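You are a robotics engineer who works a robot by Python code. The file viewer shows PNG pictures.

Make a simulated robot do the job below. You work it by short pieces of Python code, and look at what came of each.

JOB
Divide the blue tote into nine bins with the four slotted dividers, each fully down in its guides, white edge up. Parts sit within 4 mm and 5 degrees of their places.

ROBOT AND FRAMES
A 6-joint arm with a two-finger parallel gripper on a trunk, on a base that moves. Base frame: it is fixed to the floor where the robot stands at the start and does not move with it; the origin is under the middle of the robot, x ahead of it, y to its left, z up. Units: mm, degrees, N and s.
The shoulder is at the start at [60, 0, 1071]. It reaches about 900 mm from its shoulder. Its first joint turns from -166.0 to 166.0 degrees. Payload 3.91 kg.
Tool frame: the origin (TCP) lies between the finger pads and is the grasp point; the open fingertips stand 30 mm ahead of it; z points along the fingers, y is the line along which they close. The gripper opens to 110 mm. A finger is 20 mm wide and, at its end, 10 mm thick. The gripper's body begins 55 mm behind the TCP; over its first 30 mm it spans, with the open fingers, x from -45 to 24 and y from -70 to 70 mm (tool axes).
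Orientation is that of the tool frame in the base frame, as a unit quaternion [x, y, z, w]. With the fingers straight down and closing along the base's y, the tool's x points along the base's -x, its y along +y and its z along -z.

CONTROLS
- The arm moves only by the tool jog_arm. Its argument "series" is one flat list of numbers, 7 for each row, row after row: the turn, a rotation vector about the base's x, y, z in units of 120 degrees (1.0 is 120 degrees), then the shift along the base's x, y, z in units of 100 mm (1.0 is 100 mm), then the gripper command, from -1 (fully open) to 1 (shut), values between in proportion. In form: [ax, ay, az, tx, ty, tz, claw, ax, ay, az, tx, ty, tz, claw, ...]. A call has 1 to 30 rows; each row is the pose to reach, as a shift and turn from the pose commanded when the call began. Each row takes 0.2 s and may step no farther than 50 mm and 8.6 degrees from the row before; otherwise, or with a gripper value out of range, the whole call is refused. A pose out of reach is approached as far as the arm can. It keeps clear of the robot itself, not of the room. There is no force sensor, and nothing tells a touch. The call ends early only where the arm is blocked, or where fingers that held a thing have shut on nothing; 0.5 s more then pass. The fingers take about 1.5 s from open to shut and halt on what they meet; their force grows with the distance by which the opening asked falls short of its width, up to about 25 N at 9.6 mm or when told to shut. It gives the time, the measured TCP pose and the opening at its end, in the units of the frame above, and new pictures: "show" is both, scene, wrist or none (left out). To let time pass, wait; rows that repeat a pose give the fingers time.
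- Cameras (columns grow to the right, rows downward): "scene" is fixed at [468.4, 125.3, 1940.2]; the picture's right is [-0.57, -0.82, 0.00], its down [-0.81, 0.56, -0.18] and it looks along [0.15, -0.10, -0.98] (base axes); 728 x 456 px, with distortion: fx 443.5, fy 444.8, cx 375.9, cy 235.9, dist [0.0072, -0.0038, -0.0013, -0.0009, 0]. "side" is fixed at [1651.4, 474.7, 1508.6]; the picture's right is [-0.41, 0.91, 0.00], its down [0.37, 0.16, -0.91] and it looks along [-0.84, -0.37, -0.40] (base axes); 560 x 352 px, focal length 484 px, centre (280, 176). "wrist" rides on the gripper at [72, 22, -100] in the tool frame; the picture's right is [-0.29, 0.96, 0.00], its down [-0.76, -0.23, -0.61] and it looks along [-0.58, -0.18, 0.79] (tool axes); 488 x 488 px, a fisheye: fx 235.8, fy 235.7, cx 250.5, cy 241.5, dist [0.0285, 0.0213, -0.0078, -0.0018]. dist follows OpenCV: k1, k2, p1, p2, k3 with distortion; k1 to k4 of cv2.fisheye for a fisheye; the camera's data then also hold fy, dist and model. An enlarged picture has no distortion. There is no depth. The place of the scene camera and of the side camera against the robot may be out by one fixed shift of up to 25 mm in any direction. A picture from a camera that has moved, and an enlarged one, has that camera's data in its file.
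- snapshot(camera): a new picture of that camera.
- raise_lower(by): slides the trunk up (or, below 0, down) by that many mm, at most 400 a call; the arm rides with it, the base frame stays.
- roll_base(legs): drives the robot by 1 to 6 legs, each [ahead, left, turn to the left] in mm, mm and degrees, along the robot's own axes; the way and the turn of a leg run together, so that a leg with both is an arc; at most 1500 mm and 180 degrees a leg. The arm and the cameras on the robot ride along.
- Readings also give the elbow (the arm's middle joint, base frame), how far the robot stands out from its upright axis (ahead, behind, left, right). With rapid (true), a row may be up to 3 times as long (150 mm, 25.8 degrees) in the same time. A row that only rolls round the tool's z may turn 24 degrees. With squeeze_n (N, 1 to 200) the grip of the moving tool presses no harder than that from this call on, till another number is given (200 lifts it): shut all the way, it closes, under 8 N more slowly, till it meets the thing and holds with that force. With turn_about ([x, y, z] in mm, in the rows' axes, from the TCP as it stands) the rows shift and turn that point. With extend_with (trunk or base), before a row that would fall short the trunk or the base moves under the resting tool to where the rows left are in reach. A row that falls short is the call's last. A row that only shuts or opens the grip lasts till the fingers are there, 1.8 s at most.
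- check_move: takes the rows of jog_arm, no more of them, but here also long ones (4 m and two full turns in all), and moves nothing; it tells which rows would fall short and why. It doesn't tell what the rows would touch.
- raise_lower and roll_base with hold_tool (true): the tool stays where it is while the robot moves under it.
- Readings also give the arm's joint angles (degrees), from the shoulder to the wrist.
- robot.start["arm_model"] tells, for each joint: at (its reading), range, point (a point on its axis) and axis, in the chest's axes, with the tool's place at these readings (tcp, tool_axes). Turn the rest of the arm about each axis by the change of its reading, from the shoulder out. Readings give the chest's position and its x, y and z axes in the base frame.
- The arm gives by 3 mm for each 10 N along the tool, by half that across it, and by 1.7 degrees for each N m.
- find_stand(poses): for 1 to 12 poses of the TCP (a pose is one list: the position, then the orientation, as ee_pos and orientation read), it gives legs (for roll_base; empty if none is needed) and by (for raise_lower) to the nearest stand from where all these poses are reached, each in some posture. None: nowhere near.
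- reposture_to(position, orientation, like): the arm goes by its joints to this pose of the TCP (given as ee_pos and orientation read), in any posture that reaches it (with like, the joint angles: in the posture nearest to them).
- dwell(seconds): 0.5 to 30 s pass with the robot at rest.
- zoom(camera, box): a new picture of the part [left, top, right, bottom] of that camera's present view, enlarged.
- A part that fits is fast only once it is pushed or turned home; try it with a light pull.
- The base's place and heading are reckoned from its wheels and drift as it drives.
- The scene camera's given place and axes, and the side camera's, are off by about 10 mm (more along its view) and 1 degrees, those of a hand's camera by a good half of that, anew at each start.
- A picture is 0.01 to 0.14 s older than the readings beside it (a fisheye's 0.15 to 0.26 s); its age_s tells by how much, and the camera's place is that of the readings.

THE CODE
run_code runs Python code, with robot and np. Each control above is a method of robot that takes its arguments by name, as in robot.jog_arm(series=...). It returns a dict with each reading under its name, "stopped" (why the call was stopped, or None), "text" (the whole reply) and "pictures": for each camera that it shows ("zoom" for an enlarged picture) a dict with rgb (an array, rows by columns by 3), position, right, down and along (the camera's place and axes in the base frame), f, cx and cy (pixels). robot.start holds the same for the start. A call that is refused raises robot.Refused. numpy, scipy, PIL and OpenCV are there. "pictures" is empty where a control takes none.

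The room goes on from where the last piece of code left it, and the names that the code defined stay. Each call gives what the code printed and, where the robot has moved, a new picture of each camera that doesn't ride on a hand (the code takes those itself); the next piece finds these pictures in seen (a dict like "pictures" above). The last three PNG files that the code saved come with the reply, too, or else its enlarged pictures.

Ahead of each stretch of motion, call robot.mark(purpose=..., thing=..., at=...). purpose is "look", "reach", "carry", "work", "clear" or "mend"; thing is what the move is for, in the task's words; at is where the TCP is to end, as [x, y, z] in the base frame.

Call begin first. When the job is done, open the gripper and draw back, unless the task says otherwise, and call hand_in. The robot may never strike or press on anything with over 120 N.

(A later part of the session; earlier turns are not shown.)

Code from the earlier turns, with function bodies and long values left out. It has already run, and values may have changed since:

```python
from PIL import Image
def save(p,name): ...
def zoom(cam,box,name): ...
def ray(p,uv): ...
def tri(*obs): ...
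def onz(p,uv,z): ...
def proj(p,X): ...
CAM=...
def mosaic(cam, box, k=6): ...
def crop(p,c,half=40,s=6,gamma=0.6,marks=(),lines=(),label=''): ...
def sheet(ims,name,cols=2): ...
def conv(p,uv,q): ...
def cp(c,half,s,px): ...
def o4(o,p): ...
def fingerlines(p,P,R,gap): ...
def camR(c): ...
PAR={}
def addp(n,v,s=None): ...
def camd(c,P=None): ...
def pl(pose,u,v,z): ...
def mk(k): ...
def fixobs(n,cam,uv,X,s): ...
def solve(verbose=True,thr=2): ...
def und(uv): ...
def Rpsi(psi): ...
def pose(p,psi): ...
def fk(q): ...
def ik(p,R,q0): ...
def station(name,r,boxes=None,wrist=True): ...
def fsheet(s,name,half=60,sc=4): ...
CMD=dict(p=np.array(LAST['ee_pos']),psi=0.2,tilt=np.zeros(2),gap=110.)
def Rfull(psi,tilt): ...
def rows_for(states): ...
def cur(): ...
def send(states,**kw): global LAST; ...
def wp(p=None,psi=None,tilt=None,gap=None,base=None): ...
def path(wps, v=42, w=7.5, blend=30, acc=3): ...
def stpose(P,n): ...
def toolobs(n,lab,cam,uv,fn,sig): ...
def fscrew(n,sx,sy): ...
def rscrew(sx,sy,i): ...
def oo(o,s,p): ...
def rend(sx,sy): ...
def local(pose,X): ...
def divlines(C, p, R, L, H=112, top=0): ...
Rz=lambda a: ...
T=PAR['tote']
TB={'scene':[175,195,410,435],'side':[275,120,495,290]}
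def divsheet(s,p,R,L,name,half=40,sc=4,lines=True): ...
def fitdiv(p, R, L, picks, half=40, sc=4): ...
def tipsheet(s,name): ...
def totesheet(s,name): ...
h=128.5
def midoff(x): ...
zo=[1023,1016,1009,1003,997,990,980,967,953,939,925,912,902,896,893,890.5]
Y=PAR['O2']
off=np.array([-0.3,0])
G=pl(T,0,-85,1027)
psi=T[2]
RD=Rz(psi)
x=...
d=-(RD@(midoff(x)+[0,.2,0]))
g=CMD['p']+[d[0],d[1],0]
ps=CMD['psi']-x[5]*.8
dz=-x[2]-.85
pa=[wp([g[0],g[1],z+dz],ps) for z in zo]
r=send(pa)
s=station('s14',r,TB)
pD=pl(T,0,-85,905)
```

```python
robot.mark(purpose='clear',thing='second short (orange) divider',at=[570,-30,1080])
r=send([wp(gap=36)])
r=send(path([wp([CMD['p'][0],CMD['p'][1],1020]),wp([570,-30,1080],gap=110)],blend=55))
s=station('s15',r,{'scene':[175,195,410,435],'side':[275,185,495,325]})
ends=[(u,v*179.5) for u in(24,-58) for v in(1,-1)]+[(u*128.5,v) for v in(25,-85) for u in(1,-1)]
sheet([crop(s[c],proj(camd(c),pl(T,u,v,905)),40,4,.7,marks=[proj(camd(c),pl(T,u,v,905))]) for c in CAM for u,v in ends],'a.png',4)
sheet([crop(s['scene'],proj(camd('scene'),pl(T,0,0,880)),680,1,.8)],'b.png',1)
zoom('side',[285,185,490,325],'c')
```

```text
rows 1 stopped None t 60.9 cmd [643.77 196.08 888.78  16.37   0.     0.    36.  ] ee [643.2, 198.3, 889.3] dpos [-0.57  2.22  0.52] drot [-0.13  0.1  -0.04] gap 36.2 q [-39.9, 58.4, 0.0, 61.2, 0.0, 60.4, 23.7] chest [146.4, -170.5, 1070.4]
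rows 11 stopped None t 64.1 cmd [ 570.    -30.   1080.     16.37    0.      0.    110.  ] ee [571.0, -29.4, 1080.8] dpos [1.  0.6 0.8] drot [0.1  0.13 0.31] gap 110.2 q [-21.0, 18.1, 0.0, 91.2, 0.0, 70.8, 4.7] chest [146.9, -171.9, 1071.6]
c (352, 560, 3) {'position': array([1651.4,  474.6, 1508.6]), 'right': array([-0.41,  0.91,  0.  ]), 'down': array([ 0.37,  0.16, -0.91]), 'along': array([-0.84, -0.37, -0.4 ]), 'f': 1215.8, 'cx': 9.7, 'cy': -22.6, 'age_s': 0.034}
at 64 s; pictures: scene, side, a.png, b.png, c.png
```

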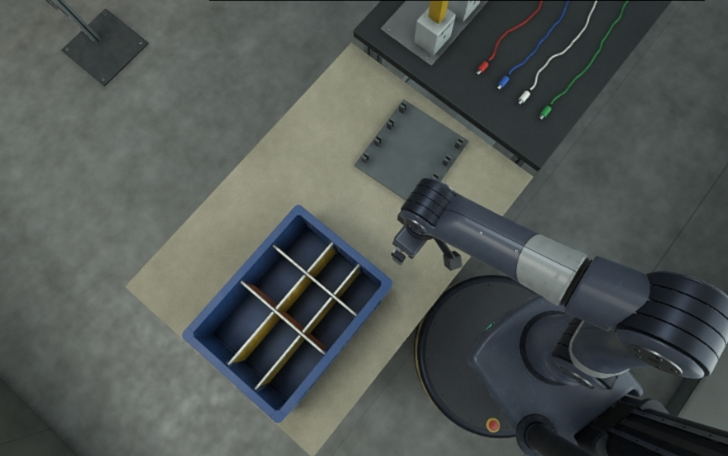

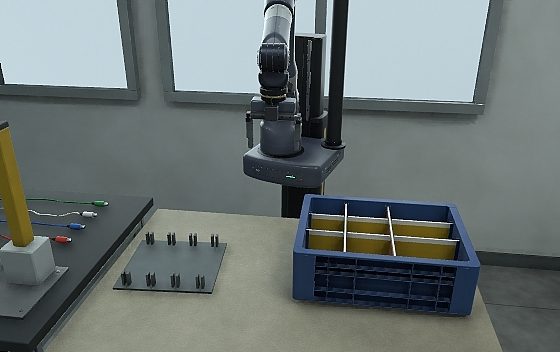

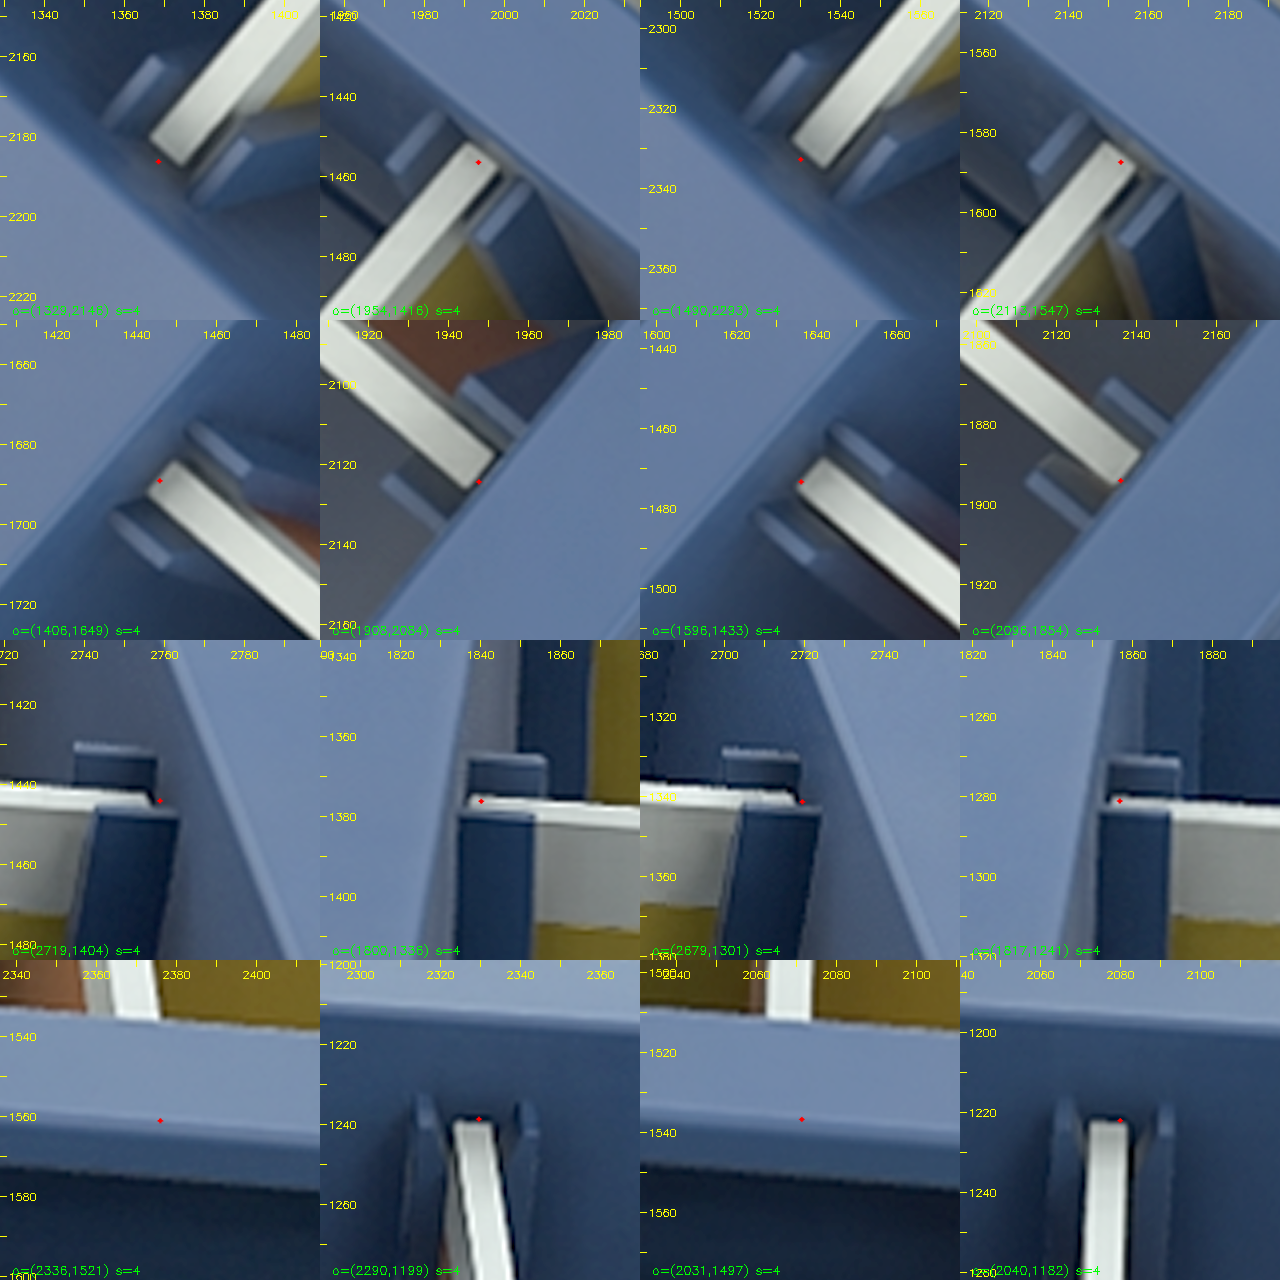

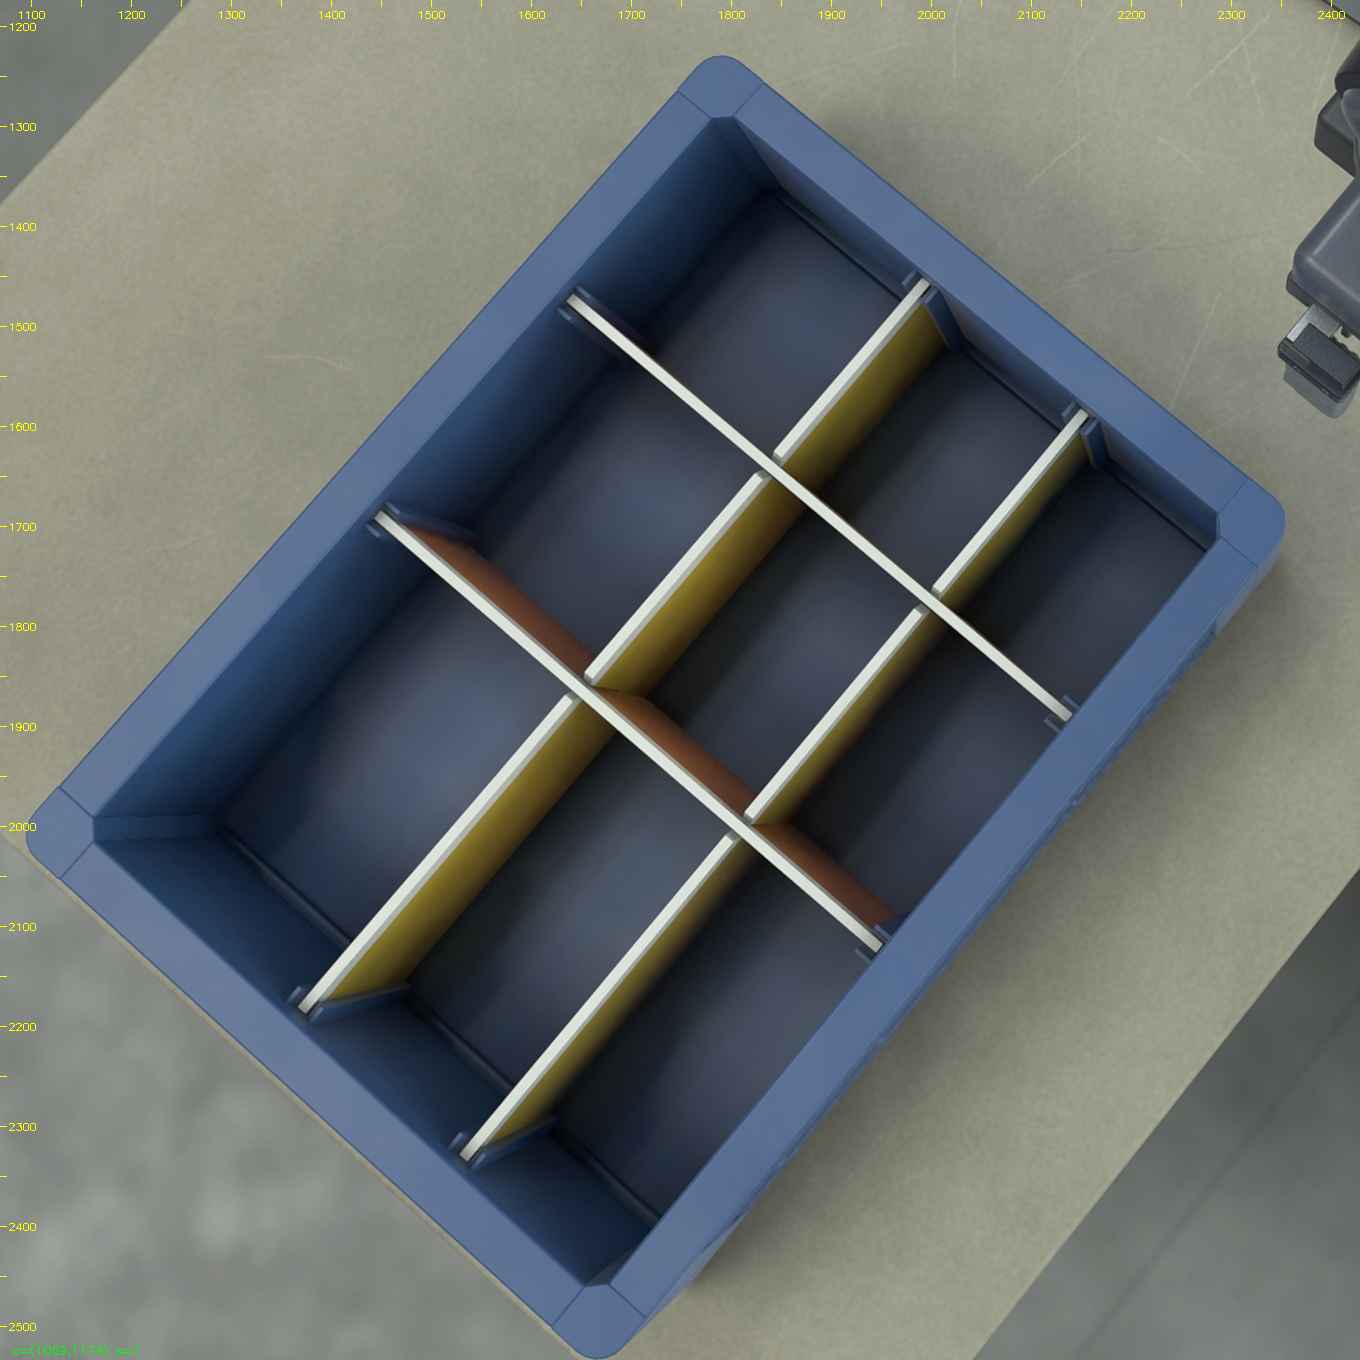

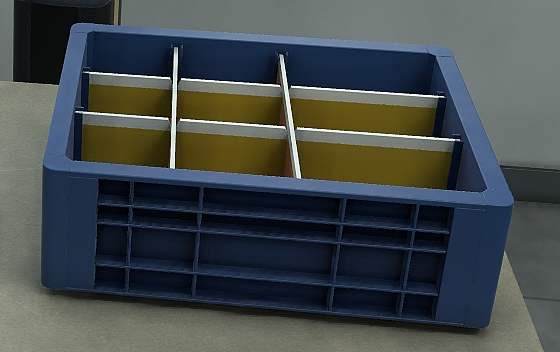

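Request:
hand_in()

```text
Handed in.
```

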